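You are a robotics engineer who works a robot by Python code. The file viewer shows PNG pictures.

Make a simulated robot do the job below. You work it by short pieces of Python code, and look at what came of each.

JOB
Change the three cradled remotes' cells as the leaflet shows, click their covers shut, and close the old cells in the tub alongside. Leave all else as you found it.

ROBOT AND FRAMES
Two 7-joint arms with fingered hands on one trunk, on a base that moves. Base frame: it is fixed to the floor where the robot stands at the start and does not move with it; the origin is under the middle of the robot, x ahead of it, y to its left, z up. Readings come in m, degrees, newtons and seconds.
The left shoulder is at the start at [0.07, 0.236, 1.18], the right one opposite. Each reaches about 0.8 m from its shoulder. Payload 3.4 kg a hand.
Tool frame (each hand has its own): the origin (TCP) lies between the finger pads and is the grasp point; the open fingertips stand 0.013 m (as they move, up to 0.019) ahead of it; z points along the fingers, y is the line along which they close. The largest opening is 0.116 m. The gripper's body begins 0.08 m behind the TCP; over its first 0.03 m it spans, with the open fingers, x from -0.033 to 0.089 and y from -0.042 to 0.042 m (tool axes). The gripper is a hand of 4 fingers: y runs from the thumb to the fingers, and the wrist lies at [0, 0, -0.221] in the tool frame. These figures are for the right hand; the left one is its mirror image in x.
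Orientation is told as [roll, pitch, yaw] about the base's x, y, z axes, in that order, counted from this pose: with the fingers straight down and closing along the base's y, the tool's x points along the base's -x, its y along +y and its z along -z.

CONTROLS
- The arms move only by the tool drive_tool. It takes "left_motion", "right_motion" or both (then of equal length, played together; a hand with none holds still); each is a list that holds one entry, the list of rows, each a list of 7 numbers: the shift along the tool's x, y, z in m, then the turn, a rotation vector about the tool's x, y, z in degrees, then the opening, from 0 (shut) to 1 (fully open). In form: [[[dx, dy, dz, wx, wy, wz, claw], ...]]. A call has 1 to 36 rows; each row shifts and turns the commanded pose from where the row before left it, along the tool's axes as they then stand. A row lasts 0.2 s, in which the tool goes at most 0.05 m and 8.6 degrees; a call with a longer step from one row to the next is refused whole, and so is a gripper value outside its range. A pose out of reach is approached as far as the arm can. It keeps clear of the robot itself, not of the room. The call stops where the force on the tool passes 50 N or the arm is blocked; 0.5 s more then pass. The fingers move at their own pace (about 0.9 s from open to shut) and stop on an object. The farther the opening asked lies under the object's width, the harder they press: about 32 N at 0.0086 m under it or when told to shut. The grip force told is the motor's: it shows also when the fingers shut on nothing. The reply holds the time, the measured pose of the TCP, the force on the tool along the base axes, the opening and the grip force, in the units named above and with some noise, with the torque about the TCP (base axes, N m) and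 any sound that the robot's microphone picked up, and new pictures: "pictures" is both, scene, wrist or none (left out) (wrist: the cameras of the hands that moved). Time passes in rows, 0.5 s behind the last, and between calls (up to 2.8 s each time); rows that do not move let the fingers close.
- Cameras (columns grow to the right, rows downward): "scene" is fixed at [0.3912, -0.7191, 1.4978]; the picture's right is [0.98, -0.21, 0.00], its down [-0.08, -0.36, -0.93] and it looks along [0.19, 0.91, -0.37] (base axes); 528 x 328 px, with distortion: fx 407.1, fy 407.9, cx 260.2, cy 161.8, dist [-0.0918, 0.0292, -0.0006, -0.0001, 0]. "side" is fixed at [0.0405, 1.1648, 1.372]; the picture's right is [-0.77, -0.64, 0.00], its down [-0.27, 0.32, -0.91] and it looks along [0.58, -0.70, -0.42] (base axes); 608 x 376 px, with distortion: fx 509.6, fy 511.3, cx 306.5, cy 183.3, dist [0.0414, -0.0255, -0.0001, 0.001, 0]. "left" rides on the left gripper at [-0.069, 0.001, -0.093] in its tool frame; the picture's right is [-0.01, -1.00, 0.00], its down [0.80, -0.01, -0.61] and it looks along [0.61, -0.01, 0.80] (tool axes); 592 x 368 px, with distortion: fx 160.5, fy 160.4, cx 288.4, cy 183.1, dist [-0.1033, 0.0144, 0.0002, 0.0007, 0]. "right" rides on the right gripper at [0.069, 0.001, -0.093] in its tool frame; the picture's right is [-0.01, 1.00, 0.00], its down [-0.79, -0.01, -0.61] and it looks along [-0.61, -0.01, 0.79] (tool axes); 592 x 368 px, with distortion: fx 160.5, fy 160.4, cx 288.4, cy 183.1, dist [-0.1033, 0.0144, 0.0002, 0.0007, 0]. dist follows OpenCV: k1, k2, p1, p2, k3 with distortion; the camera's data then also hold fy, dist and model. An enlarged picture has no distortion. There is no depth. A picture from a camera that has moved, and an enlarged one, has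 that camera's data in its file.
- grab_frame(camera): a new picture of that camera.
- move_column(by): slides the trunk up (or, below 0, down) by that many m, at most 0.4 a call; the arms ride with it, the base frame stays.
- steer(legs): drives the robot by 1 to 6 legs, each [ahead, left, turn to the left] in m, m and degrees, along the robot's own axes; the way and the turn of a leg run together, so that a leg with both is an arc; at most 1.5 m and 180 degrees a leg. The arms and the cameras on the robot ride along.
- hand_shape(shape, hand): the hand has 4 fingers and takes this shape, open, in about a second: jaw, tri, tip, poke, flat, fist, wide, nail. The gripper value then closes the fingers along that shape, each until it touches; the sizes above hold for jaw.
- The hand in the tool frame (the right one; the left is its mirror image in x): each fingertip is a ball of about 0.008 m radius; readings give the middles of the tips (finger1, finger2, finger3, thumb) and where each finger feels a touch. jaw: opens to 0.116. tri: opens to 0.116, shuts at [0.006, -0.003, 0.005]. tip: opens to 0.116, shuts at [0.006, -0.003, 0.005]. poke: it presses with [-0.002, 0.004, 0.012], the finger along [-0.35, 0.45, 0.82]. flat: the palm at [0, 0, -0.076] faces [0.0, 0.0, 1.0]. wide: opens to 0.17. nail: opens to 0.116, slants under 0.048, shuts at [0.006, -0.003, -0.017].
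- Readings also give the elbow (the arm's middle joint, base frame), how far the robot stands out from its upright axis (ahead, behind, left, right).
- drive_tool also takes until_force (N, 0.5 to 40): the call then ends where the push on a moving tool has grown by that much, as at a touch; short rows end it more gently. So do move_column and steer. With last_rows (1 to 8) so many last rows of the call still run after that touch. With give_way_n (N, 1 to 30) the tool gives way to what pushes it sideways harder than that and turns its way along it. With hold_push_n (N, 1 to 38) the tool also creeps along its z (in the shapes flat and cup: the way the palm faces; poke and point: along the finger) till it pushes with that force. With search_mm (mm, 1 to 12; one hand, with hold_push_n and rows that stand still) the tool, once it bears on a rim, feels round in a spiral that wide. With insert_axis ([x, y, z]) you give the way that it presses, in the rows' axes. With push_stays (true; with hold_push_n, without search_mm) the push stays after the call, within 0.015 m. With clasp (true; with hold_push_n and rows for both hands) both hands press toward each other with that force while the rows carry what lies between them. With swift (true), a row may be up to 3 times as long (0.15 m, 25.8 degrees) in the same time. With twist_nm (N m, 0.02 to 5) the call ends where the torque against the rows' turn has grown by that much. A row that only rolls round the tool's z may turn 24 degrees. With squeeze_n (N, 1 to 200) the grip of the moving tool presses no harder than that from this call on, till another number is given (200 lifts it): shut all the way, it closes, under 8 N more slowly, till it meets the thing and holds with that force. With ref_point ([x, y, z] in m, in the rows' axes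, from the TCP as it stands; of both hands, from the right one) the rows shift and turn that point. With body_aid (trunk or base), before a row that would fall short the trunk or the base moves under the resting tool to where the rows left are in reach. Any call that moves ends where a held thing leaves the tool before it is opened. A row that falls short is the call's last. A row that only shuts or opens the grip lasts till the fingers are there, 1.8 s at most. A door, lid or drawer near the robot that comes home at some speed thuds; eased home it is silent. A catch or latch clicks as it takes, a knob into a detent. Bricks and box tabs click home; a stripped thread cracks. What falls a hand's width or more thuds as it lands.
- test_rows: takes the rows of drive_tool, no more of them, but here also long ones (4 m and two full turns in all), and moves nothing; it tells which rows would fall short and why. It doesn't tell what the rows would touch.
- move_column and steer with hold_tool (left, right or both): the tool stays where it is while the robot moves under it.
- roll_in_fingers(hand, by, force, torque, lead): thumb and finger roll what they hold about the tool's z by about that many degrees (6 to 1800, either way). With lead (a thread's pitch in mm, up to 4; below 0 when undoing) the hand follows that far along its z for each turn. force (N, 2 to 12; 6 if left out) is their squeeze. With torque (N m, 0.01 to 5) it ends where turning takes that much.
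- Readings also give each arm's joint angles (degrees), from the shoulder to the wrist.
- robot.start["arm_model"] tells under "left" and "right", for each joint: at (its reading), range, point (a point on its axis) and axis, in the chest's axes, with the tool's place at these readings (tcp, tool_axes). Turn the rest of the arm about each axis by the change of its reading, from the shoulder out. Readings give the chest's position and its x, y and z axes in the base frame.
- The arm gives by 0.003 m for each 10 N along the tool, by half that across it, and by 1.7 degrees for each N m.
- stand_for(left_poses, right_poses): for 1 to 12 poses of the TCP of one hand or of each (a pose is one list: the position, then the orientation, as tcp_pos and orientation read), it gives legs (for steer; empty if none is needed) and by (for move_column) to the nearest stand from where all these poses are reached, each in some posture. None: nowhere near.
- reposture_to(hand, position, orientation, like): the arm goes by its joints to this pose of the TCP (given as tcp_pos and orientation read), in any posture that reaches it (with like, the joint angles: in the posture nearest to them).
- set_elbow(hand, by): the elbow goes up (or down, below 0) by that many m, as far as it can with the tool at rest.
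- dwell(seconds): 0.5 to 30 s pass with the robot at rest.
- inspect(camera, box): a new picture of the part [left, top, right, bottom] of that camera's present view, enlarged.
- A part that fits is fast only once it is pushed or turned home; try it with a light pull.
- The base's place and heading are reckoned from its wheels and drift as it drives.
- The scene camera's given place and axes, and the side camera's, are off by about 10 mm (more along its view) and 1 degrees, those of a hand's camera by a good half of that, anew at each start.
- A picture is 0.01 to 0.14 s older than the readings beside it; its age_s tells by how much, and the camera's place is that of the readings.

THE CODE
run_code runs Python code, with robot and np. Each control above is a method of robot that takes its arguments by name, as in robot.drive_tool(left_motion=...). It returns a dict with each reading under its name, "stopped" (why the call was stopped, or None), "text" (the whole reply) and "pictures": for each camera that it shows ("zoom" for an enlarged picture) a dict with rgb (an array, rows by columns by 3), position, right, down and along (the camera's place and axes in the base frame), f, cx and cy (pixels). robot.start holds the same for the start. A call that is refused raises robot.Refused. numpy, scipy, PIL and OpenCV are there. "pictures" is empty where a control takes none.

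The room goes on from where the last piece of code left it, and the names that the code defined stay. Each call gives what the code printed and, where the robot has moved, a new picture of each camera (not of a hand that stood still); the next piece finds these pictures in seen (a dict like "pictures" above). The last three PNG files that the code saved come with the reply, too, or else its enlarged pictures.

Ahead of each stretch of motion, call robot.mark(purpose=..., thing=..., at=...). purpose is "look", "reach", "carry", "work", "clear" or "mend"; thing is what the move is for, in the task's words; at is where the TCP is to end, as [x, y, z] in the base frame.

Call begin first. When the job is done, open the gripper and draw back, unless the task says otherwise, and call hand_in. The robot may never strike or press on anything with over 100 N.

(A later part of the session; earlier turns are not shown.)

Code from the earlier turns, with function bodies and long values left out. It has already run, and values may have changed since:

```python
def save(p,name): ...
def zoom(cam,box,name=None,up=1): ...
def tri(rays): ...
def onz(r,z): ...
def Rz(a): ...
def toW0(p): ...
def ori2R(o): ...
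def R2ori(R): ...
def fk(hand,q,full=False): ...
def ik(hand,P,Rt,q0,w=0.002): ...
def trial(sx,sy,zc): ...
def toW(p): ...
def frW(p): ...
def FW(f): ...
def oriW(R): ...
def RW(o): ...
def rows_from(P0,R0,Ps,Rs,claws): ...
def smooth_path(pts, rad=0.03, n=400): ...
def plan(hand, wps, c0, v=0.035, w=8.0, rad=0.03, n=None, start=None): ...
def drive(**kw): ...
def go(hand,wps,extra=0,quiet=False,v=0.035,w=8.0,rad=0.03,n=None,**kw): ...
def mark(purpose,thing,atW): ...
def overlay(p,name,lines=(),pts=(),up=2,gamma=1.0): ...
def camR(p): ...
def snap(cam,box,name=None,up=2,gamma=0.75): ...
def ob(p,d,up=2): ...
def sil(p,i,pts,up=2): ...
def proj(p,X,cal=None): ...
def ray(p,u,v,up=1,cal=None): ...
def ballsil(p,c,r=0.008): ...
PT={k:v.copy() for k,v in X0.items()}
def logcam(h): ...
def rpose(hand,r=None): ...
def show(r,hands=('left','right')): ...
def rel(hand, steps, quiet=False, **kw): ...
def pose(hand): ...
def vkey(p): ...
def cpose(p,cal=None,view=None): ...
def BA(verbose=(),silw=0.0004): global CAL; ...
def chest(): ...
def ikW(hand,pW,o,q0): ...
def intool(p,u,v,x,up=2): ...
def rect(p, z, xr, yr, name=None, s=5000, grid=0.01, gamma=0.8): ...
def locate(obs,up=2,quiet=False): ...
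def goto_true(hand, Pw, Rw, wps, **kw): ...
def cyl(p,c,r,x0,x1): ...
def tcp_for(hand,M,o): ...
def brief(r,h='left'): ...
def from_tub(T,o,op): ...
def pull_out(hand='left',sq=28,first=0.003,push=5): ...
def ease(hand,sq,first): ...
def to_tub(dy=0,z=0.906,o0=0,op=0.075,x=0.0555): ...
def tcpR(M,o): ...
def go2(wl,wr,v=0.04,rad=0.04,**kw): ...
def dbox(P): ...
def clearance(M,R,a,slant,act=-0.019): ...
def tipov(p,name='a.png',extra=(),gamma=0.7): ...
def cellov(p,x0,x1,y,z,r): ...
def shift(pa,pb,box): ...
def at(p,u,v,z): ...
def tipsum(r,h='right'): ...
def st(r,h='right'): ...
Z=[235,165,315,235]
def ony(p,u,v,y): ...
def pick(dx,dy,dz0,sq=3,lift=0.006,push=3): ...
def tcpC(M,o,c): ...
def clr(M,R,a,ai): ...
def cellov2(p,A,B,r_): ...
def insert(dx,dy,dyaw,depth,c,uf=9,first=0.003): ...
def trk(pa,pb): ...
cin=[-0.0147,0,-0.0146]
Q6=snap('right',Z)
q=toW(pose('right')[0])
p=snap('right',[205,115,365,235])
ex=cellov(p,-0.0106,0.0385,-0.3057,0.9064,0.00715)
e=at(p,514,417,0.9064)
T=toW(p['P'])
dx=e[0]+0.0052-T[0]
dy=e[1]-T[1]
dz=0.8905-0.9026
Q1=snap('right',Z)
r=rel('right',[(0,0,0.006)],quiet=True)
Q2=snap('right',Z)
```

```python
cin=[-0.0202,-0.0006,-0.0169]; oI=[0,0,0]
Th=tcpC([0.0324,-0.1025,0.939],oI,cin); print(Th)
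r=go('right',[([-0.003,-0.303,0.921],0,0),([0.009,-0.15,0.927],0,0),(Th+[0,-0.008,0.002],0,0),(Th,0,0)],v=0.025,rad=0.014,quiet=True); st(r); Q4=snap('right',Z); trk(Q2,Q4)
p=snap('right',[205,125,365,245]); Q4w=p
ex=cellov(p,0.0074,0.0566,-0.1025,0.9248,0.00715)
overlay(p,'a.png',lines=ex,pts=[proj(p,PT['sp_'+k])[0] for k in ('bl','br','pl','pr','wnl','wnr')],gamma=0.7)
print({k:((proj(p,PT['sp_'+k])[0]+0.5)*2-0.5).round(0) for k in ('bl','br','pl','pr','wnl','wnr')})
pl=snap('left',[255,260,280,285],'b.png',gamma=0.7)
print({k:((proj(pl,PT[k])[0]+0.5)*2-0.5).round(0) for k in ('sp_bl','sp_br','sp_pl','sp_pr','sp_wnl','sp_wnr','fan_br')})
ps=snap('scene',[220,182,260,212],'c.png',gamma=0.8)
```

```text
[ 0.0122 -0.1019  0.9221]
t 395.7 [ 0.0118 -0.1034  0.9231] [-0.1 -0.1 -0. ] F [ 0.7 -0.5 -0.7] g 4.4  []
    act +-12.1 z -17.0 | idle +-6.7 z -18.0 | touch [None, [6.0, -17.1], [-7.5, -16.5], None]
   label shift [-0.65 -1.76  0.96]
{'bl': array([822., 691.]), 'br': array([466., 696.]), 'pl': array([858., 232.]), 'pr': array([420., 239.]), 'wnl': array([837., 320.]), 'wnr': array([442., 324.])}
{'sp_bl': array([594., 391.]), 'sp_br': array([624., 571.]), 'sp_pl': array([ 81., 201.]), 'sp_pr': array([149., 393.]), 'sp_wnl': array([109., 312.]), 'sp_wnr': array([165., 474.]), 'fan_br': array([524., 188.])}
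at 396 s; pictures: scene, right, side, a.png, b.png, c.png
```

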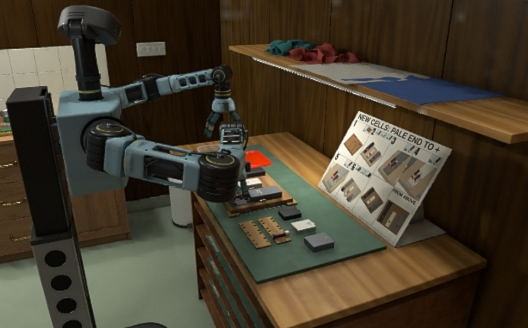

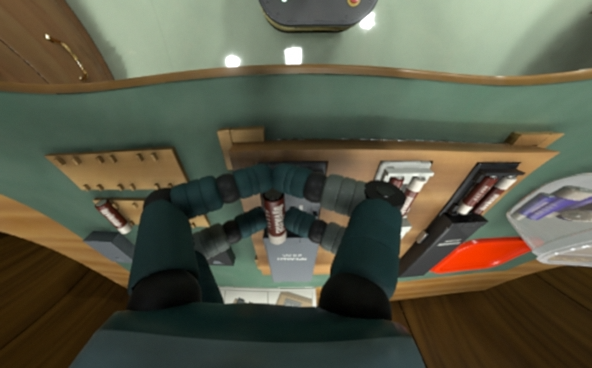

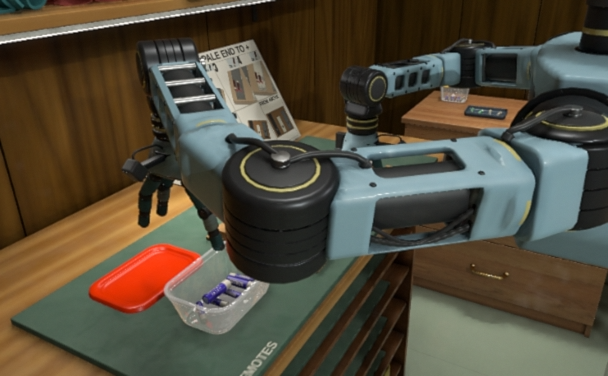

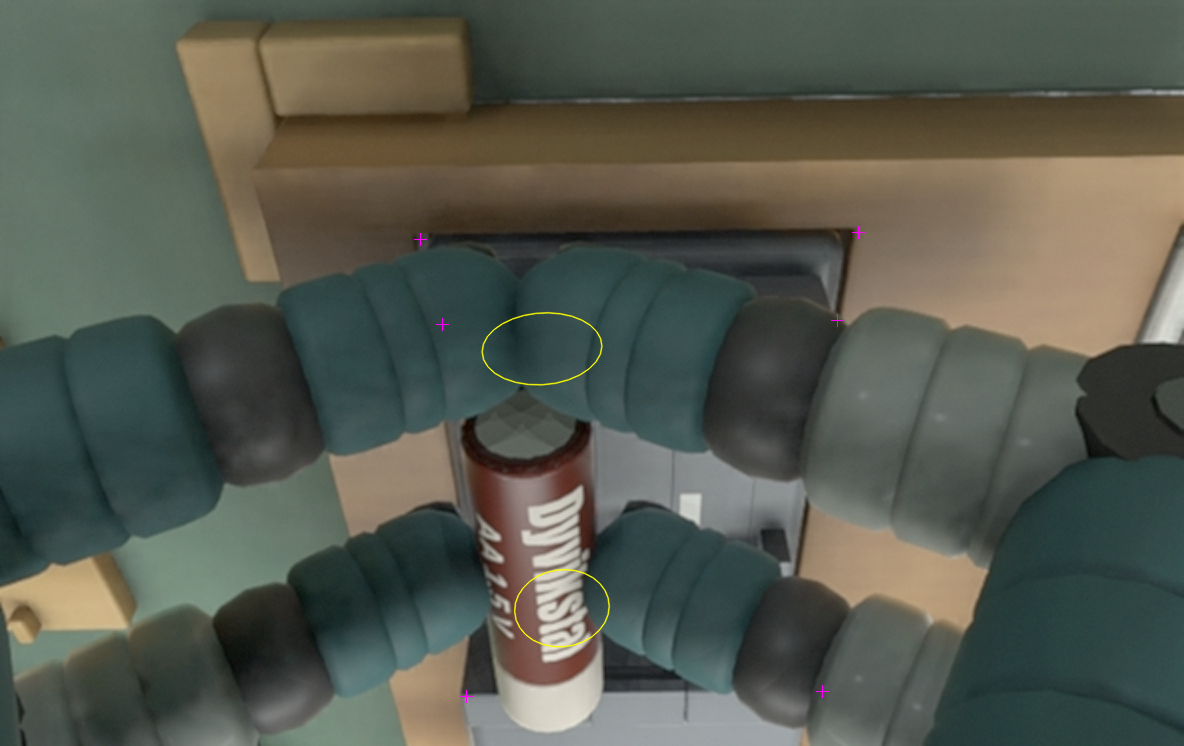

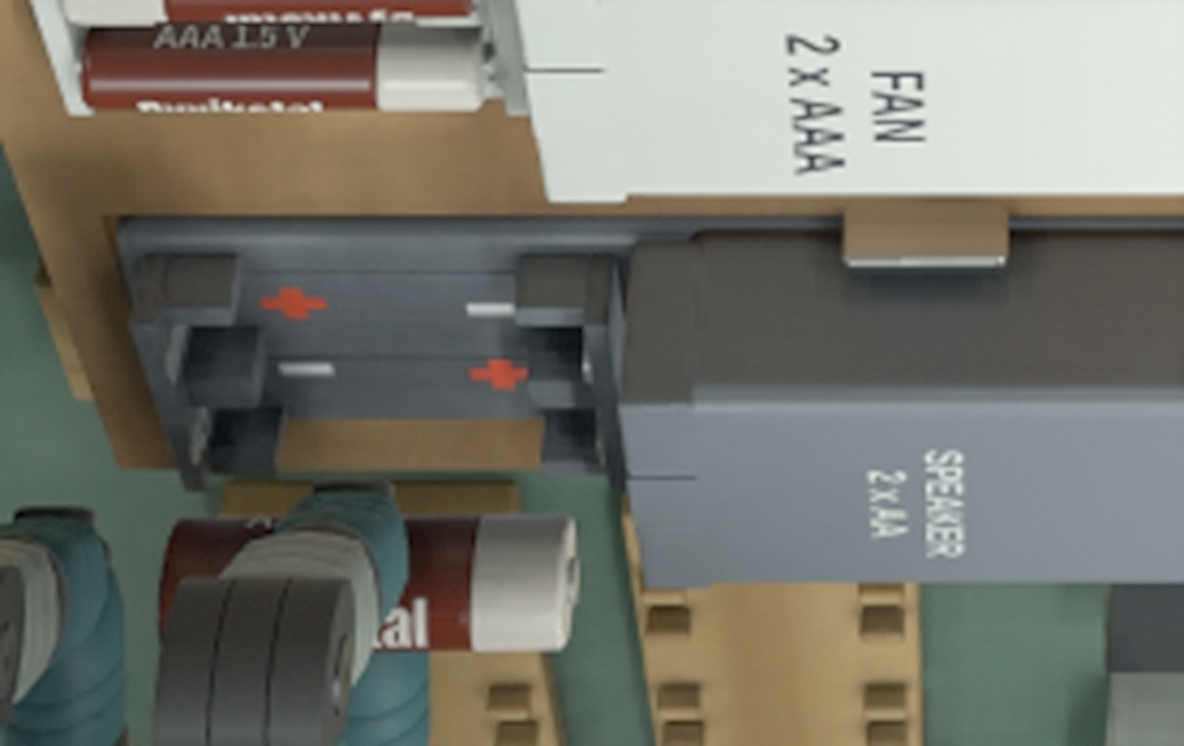

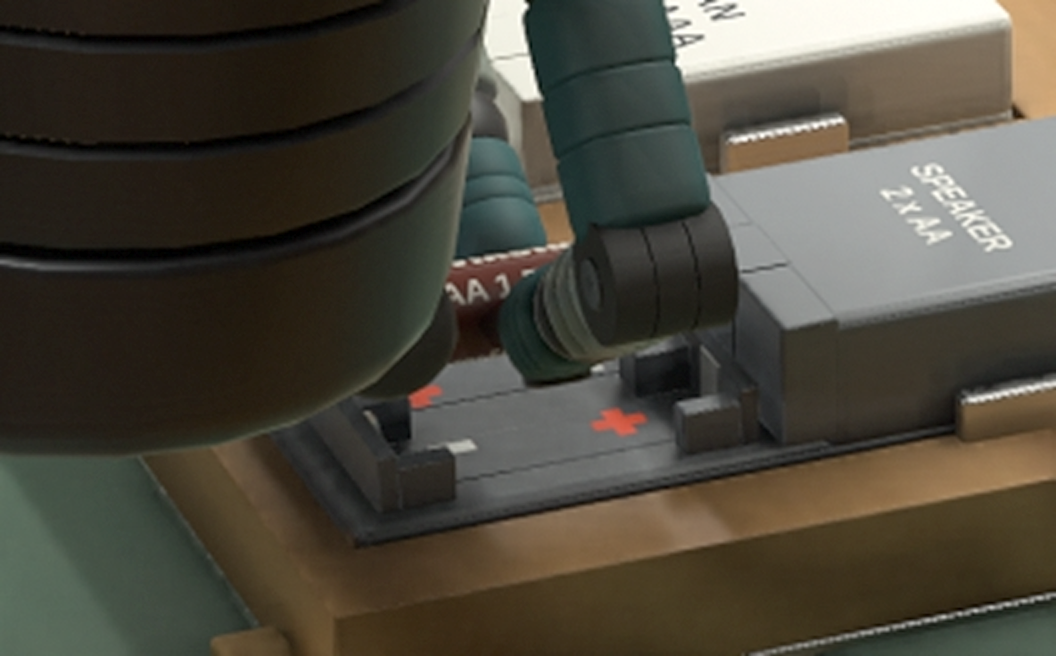

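```python
Pw,Rw=locate([(Q4w,{'sp_pr':(415,234),'sp_pl':(854,228),'sp_br':(463,693)})])
c=Pw+Rw@np.array(cin); print('cell centre',c.round(4))
locate([(pl,{'sp_bl':(619,404),'sp_br':(646,587),'sp_wnl':(131,324),'sp_wnr':(186,490),'sp_pl':(104,214),'fan_br':(548,201)})])
m=ony(pl,580,583,c[1]); print('nub',m,'face',ony(pl,567,583,c[1]),'minus',ony(pl,171,585,c[1]))
print('far wall',at(pl,583,325,0.9252),at(pl,610,490,0.9252),'near',at(pl,152,324,0.9252),at(pl,207,490,0.9252))
print('ends y',at(Q4w,526,426,m[2]),at(Q4w,549,690,m[2]))
L=cellov(Q4w,0.0074,0.0566,-0.1025,m[2],0.00715)
for sg in (1,-1): L.append(proj(Q4w,np.array([frW([x,-0.1025+sg*0.00715,m[2]]) for x in (0.0074,0.0566)])))
overlay(Q4w,'a.png',lines=L,gamma=0.7)
overlay(pl,'b.png',lines=cellov(pl,0.0074,0.0566,c[1],m[2],0.00715),gamma=0.7)
```

```text
shift mm [0.58 0.5  0.15] rot [-0.01 -0.    0.  ] res [ 0.2  0.3  0.  -0.3 -0.3  0. ] 
 true tcp [ 0.0118 -0.1023  0.9239] ori [-0.05 -0.09 -0.03]
cell centre [ 0.032  -0.1029  0.9408]
shift mm [-2.54 -0.28 -0.49] rot [ 0.17  0.03 -0.06] res [-0.7  0.3  0.4 -0.6  0.1  0.8  0.2 -0.9 -0.5  0.   0.4  0.2] 
 true tcp [0.1083 0.2894 1.0222] ori [-0.18  0.01 89.98]
nub [ 0.0565 -0.1029  0.94  ] face [ 0.0549 -0.1029  0.94  ] minus [ 0.0065 -0.1029  0.9402]
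far wall [ 0.0579 -0.0675  0.9252] [ 0.058  -0.1143  0.9252] near [ 0.0064 -0.0672  0.9252] [ 0.0064 -0.1141  0.9252]
ends y [ 0.0072 -0.1028  0.94  ] [ 0.056  -0.1031  0.94  ]
at 396 s; pictures: a.png, b.png
```

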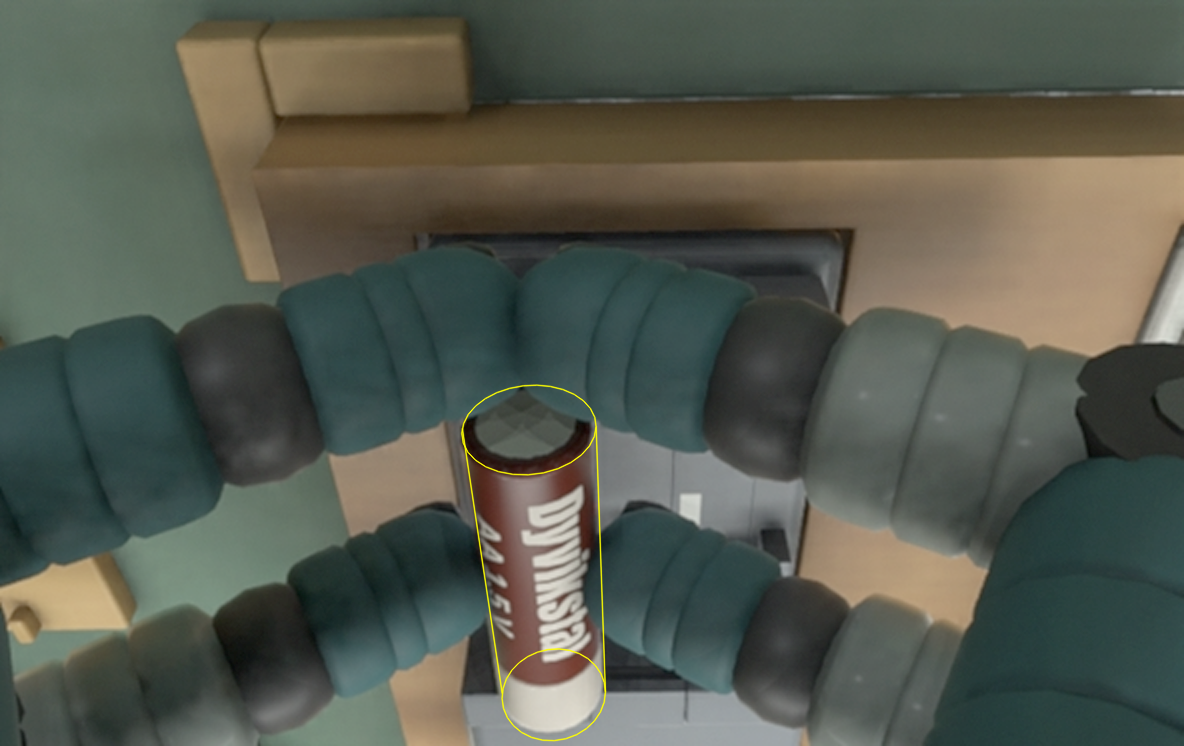

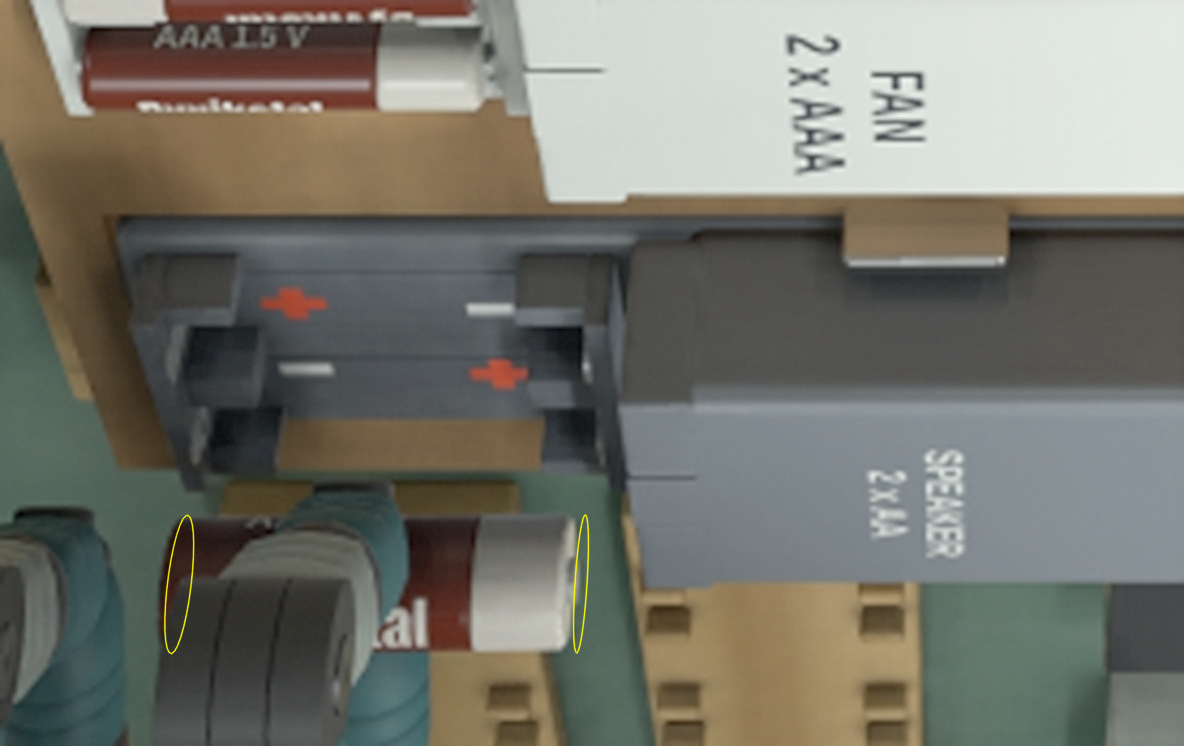

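```python
mark('work','new AA cell in the speaker remote',[0.0125,-0.1018,0.908])
r=insert(0.0007,0.0005,0,0.0175,cin,uf=9)
Q6=snap('right',Z); tipov(Q6,'a.png',gamma=0.7)
pl=snap('left',[255,260,280,285],'b.png',gamma=0.7)
```

```text
t 398.2 [ 0.0121 -0.1023  0.9071] [ 0.  -0.2 -0. ] F [ 1.1 -0.6  1.3] g 4.2  ['heard: snap']
    act +-12.1 z -17.0 | idle +-6.7 z -18.0 | touch [None, [6.2, -17.1], [-7.4, -16.0], None]
at 398 s; pictures: scene, right, side, a.png, b.png
```

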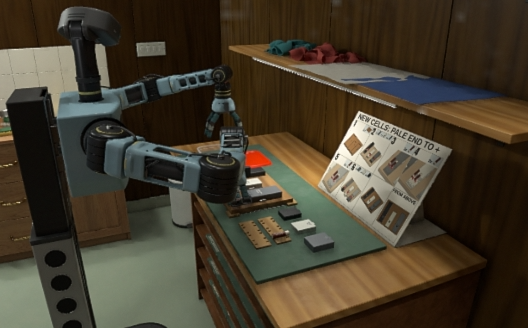

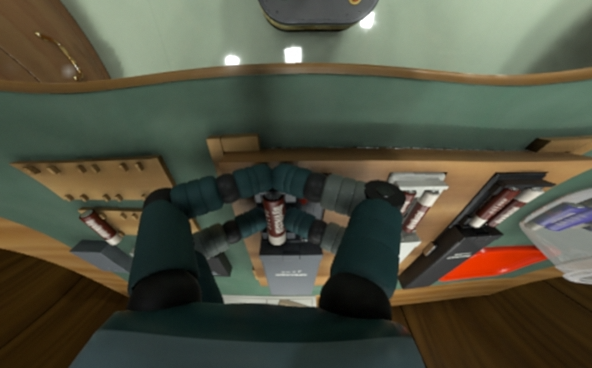

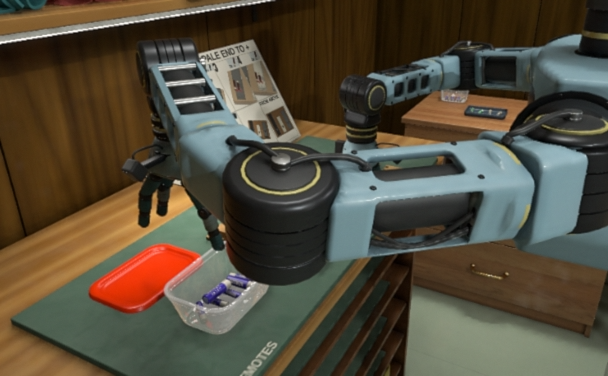

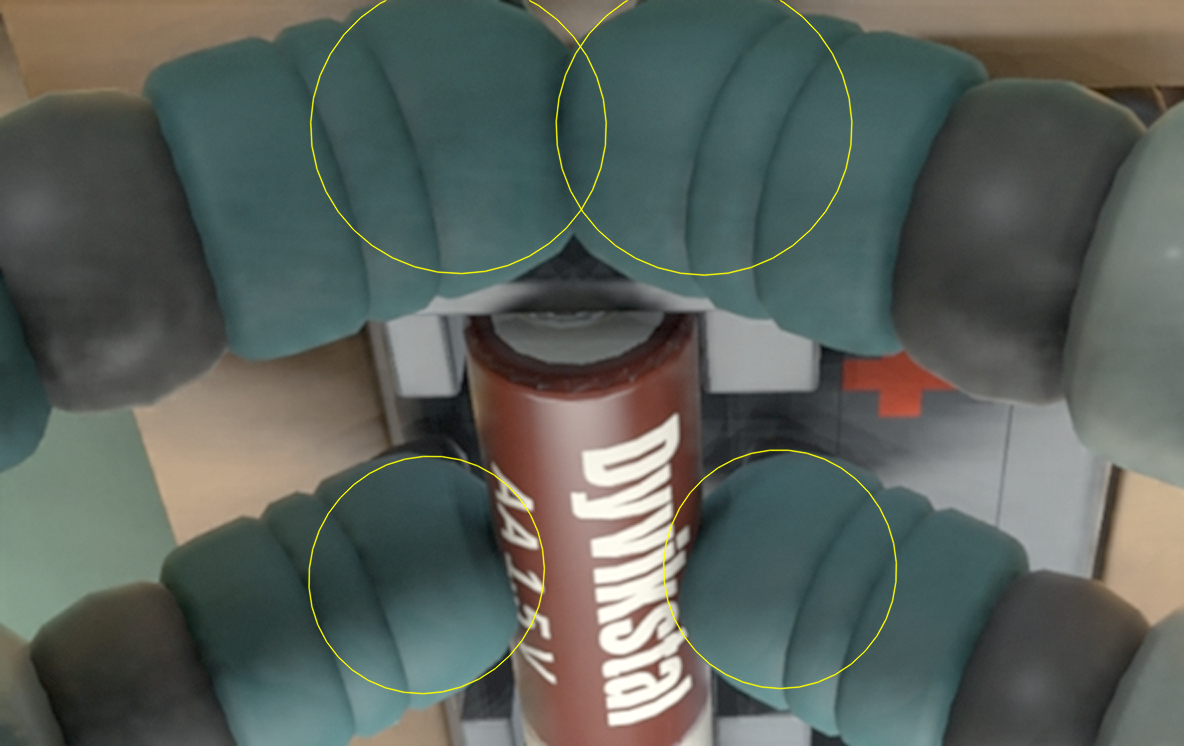

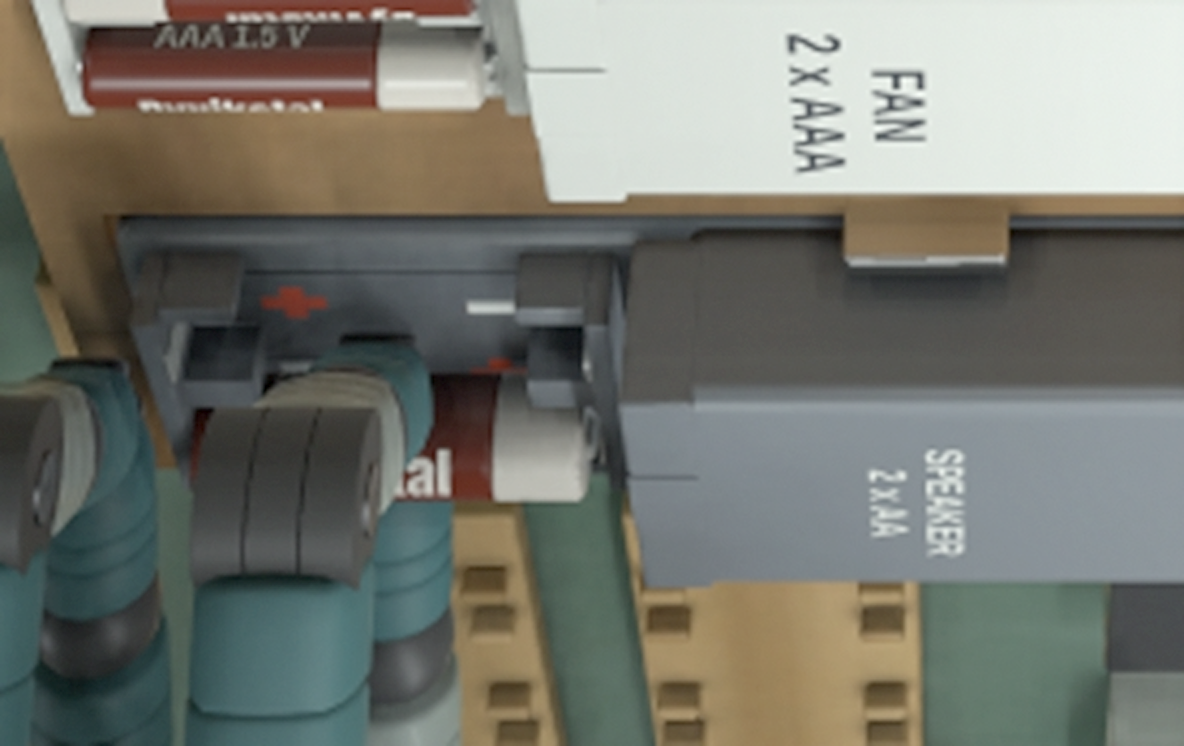

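```python
mark('clear','new AA cell in the speaker remote',[0.012,-0.102,0.94])
r=rel('right',[(0,0,0.001,0.14),(0,0,0.001,0.14)],quiet=True); st(r)
mark('reach','new AA cell',[0.0938,-0.3055,0.891])
q=toW(pose('right')[0])
r=go('right',[([q[0],q[1],0.942],-2,0.14),([0.08,-0.275,0.945],-155,0.14),([0.0938,-0.3055,0.93],-180,0.14),([0.0938,-0.3055,0.904],-180,0.14)],v=0.035,rad=0.018,quiet=True); st(r)
p=snap('right',[205,115,365,235]); 
ex=cellov(p,0.0489,0.0975,-0.3055,0.9064,0.00715)
tipov(p,'a.png',ex)
pl=snap('left',[235,250,305,315],'b.png',gamma=0.6)
```

```text
t 400.3 [ 0.012  -0.1027  0.9082] [-0.  -0.2  0.1] F [-0.7 -0.6  0.2] g 0.1  []
    act +-16.5 z -17.1 | idle +-16.6 z -17.1 | touch [None, None, None, None]
t 405.8 [ 0.0925 -0.3069  0.9035] [ -0.4  -0.2 179.8] F [ 0.1  0.3 -0.4] g 0.1  []
    act +-16.5 z -17.1 | idle +-16.6 z -17.1 | touch [None, None, None, None]
at 406 s; pictures: scene, right, side, a.png, b.png
```

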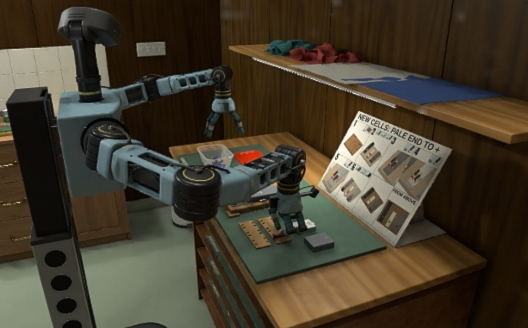

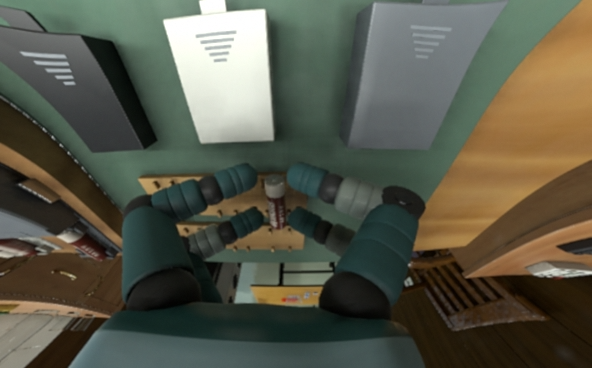

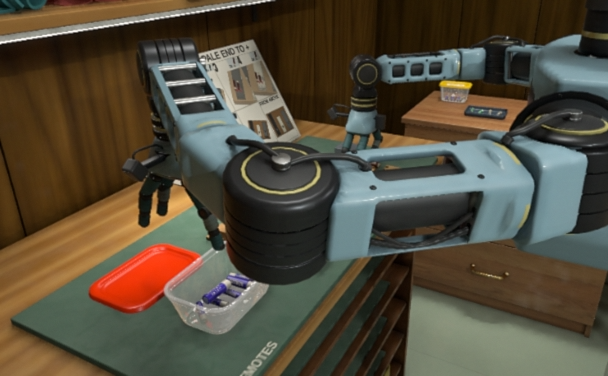

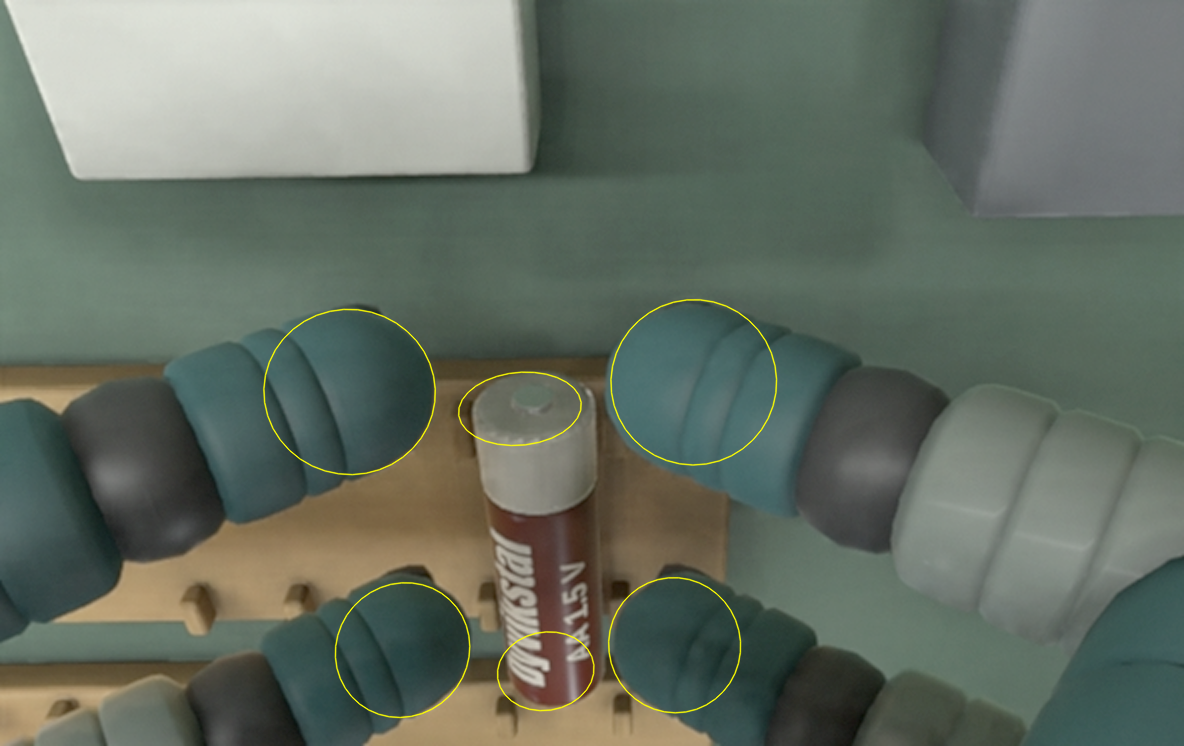

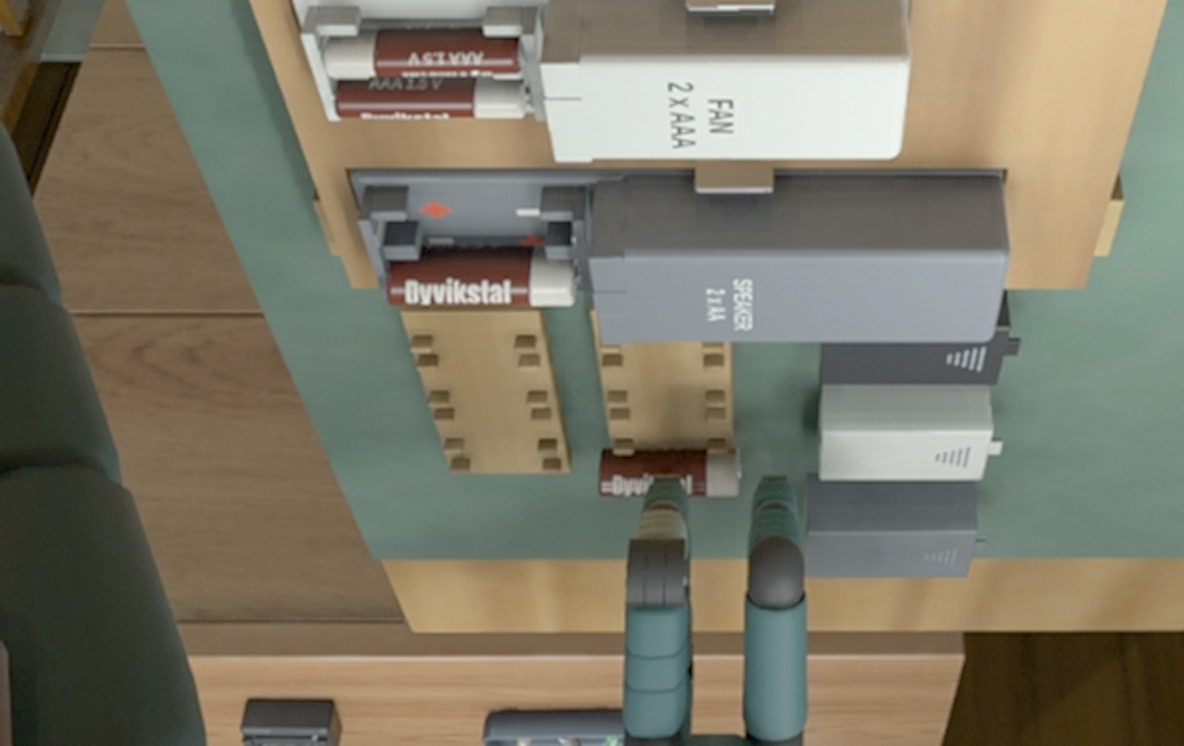

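```python
CV1=snap('right',[0,0,300,180]); CV2=snap('right',[150,0,520,180]); CV3=snap('scene',[270,198,345,255])
e=at(p,534,408,0.9064); T=toW(p['P']); print(e,T)
dx=e[0]-0.0037-T[0]; dy=e[1]-T[1]; dz=0.8915-0.9035
r=rel('right',[(dx*0.7,dy*0.7,dz*0.2),(dx*0.3,dy*0.3,dz*0.25),(0,0,dz*0.3),(0,0,dz*0.25)],quiet=True,until_force=4); st(r)
r=rel('right',[(0,0,0,0),(0,0,0,0)],quiet=True,squeeze_n=4); st(r); Q1=snap('right',Z); Tp=toW(pose('right')[0])
mark('carry','new AA cell to the speaker remote',[0.014,-0.082,0.924])
r=rel('right',[(0,0,0.006)],quiet=True); st(r); Q2=snap('right',Z); 
trk(Q1,Q2); tipov(Q2,'a.png')
ps=snap('scene',[255,205,315,255],'c.png',gamma=0.8)
```

```text
[ 0.0973 -0.3072  0.9064] [ 0.0916 -0.3075  0.9035]
t 407.1 [ 0.0945 -0.3069  0.8907] [ -0.4  -0.2 179.8] F [0.4 0.2 0.3] g 0.0  []
    act +-16.5 z -17.1 | idle +-16.6 z -17.1 | touch [None, None, None, None]
t 408.6 [ 0.0945 -0.3071  0.8907] [ -0.4  -0.1 179.8] F [ 0.  -0.3  1.2] g 4.2  []
    act +-12.6 z -17.0 | idle +-6.4 z -17.9 | touch [None, [6.7, -16.0], [-6.4, -15.5], None]
t 409.7 [ 0.0953 -0.3062  0.8971] [ -0.4  -0.1 179.8] F [-0.4  0.4 -0.1] g 3.6  []
    act +-12.6 z -17.0 | idle +-6.4 z -17.9 | touch [None, [7.6, -15.5], [-7.4, -15.8], None]
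   label shift [ 0.31 -0.67  0.99]
at 410 s; pictures: scene, right, side, a.png, c.png
```

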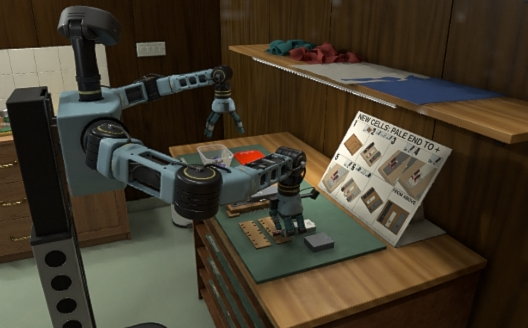

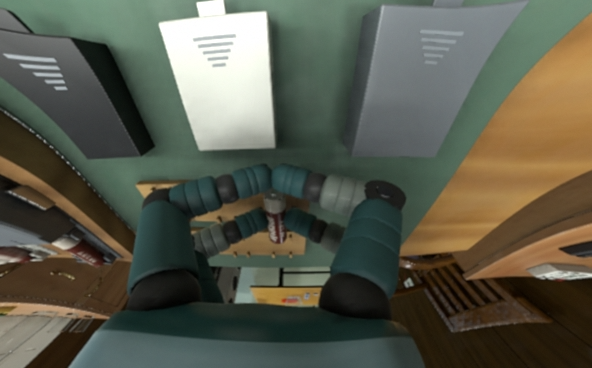

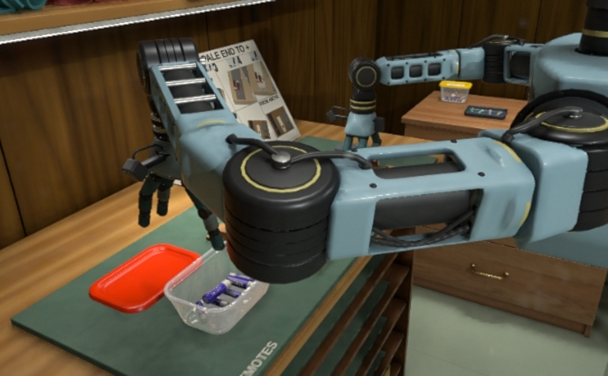

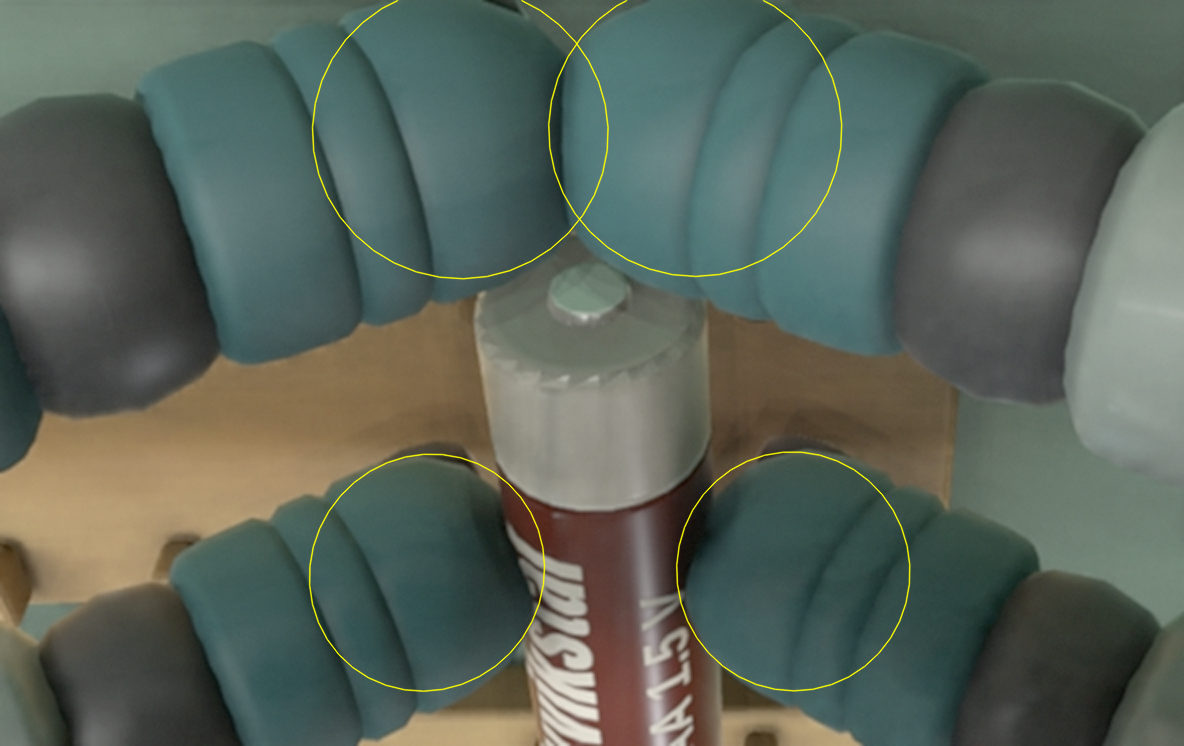

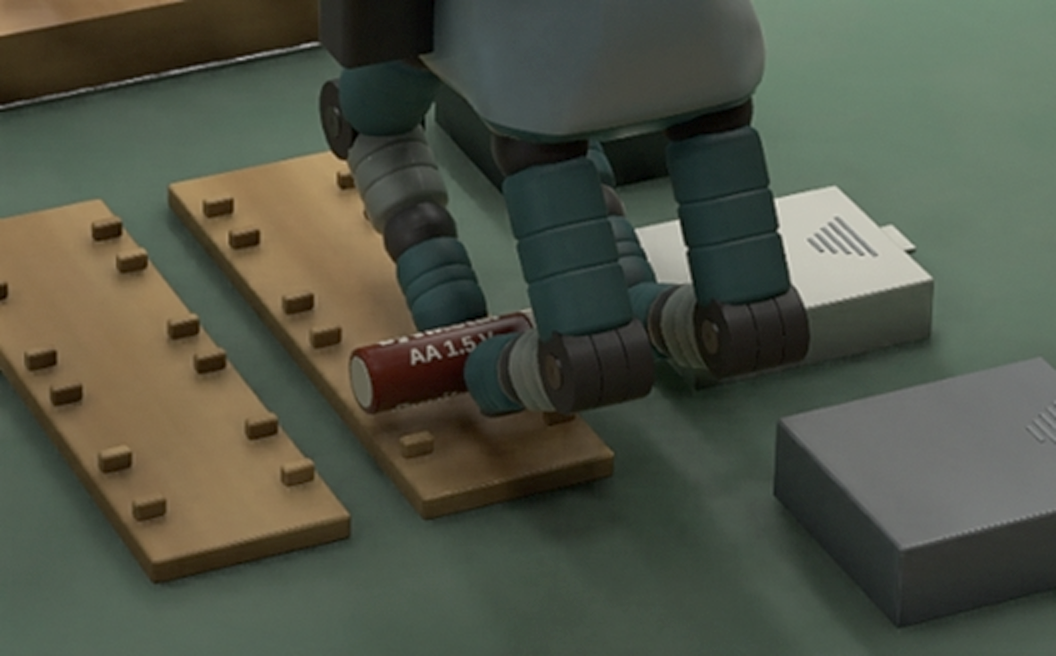

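```python
cin=[-0.0199,0,-0.0155]; oI=[-14,0,0]
Th=tcpC([0.0322,-0.0789,0.941],oI,cin); print(Th)
r=go('right',[([0.093,-0.304,0.922],[0,0,-176],0),([0.03,-0.20,0.932],[0,0,-85],0),([Th[0],Th[1]-0.005,0.937],[-14,0,-3],0),(Th,oI,0)],v=0.022,w=7.5,rad=0.014,quiet=True); st(r); Q4=snap('right',Z); trk(Q2,Q4)
p=snap('right',[205,125,365,245]); Q4w=p
overlay(p,'a.png',pts=[proj(p,PT['sp_'+k])[0] for k in ('bl','br','pl','pr','wnl','wnr')],gamma=0.7)
print({k:((proj(p,PT['sp_'+k])[0]+0.5)*2-0.5).round(0) for k in ('bl','br','pl','pr','wnl','wnr')})
pl=snap('left',[255,260,280,285],'b.png',gamma=0.7)
ps=snap('scene',[220,182,260,212],'c.png',gamma=0.8)
```

```text
[ 0.0123 -0.0826  0.926 ]
t 416.4 [ 0.0123 -0.0826  0.9254] [-14.3   0.   -0.2] F [-0.9  0.1 -0.8] g 4.0  []
    act +-12.6 z -17.0 | idle +-6.4 z -17.9 | touch [None, [7.1, -15.4], [-6.6, -16.5], None]
   label shift [ 3.25 -4.42  0.85]
{'bl': array([666., 701.]), 'br': array([334., 631.]), 'pl': array([714., 232.]), 'pr': array([305., 188.]), 'wnl': array([662., 317.]), 'wnr': array([296., 269.])}
at 416 s; pictures: scene, right, side, a.png, b.png, c.png
```

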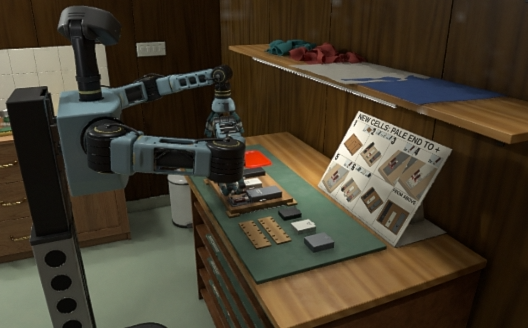

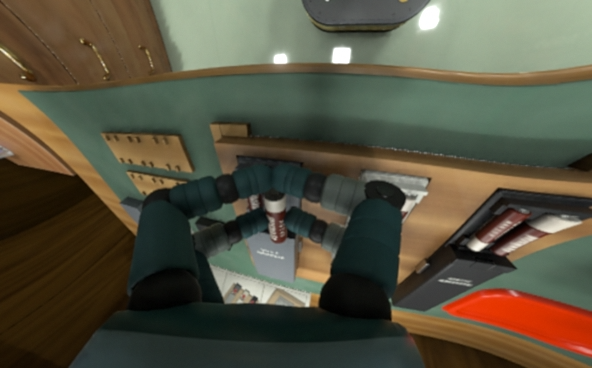

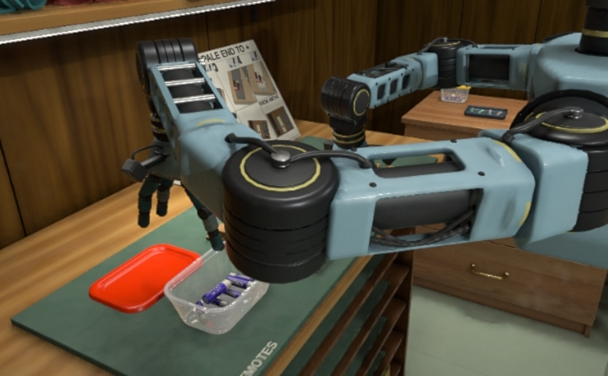

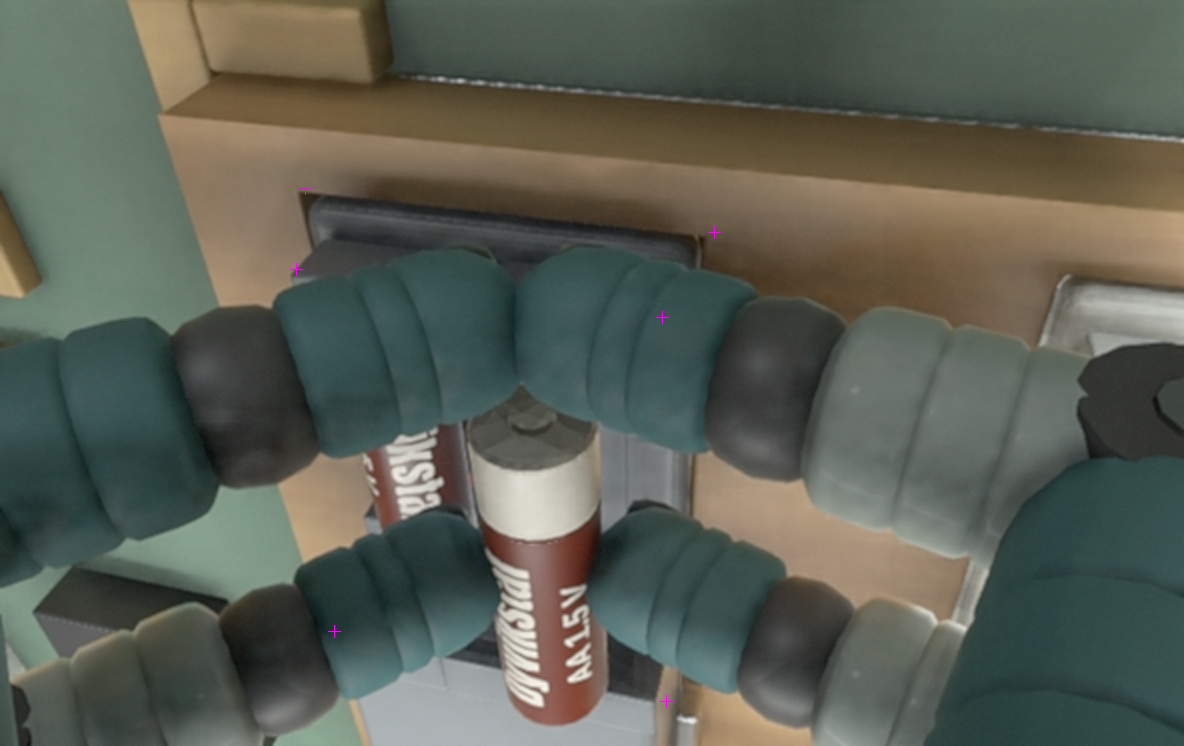

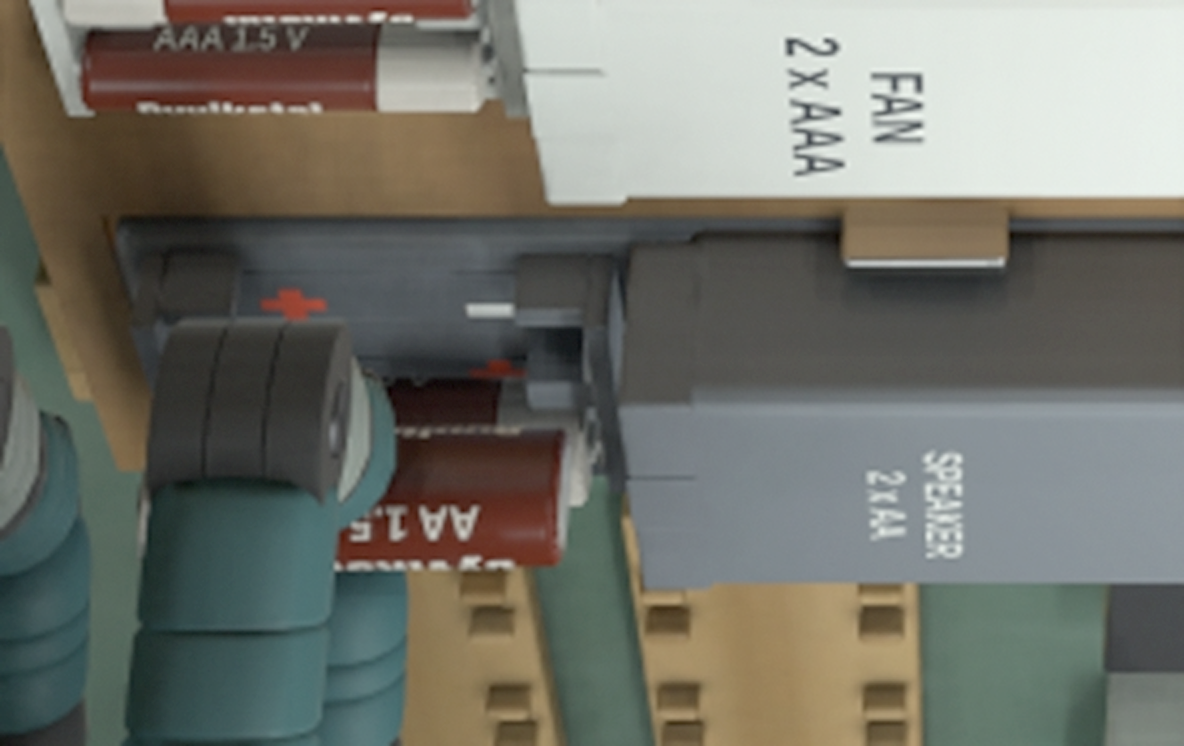

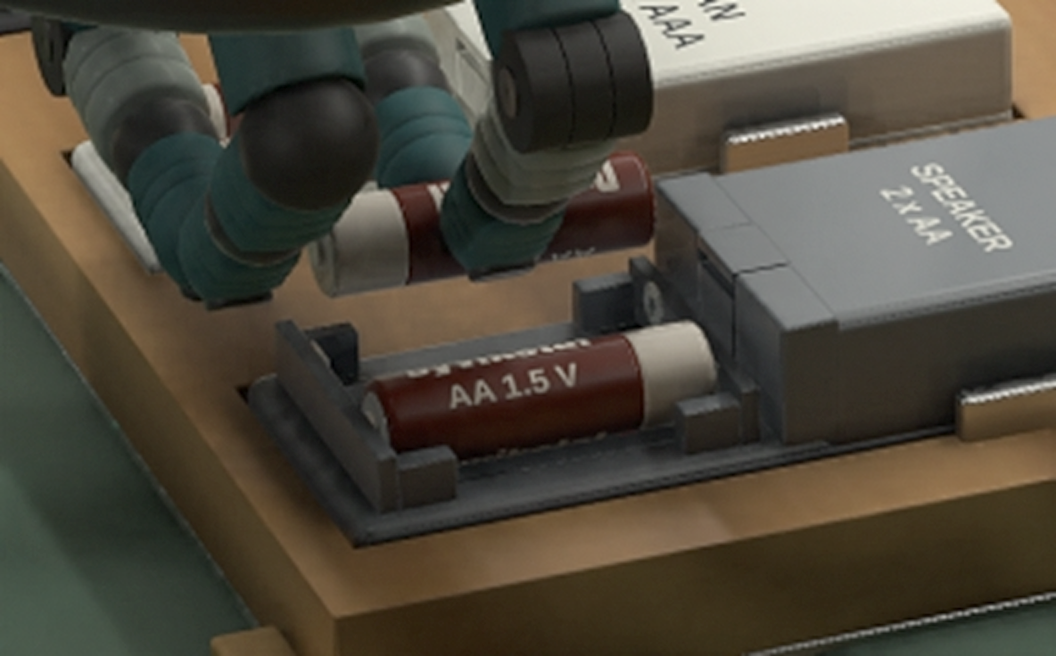

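```python
Pw,Rw=locate([(Q4w,{'sp_pr':(299,192),'sp_pl':(706,236),'sp_bl':(656,702)})])
c=Pw+Rw@np.array(cin); print('cell centre',c.round(4))
locate([(pl,{'sp_bl':(618,406),'sp_br':(645,588),'sp_wnl':(130,325),'sp_pl':(103,216),'fan_br':(547,203)})])
m=ony(pl,564,498,c[1]); print('minus',m)
print('far wall',at(pl,582,326,0.9252),at(pl,609,491,0.9252))
print('ends y',at(Q4w,534,424,m[2]),at(Q4w,555,682,m[2]))
L=cellov(Q4w,0.0088,0.0572,-0.0789,m[2],0.00715)
for sg in (1,-1): L.append(proj(Q4w,np.array([frW([x,-0.0789+sg*0.00715,m[2]]) for x in (0.0088,0.0572)])))
overlay(Q4w,'a.png',lines=L,gamma=0.7)
overlay(pl,'b.png',lines=cellov(pl,0.0088,0.0572,c[1],m[2],0.00715),gamma=0.7)
```

```text
shift mm [-0.71  1.12  0.07] rot [-0.02  0.01  0.05] res [-0.1 -0.2 -0.5  0.1  0.8  0. ] 
 true tcp [ 0.0127 -0.0816  0.9254] ori [-14.48  -0.01  -0.19]
cell centre [ 0.0327 -0.0778  0.9404]
shift mm [-3.56  0.5  -1.49] rot [ 0.17  0.06 -0.07] res [-0.7  0.   0.4 -0.9  0.2  0.8 -0.4 -0.5  0.3  0.3] 
 true tcp [0.1085 0.2898 1.0214] ori [-0.15  0.12 89.97]
minus [ 0.0566 -0.0778  0.9401]
far wall [ 0.0579 -0.0675  0.9252] [ 0.058  -0.1144  0.9252]
ends y [ 0.0087 -0.0774  0.9401] [ 0.0564 -0.0778  0.9401]
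at 416 s; pictures: a.png, b.png
```

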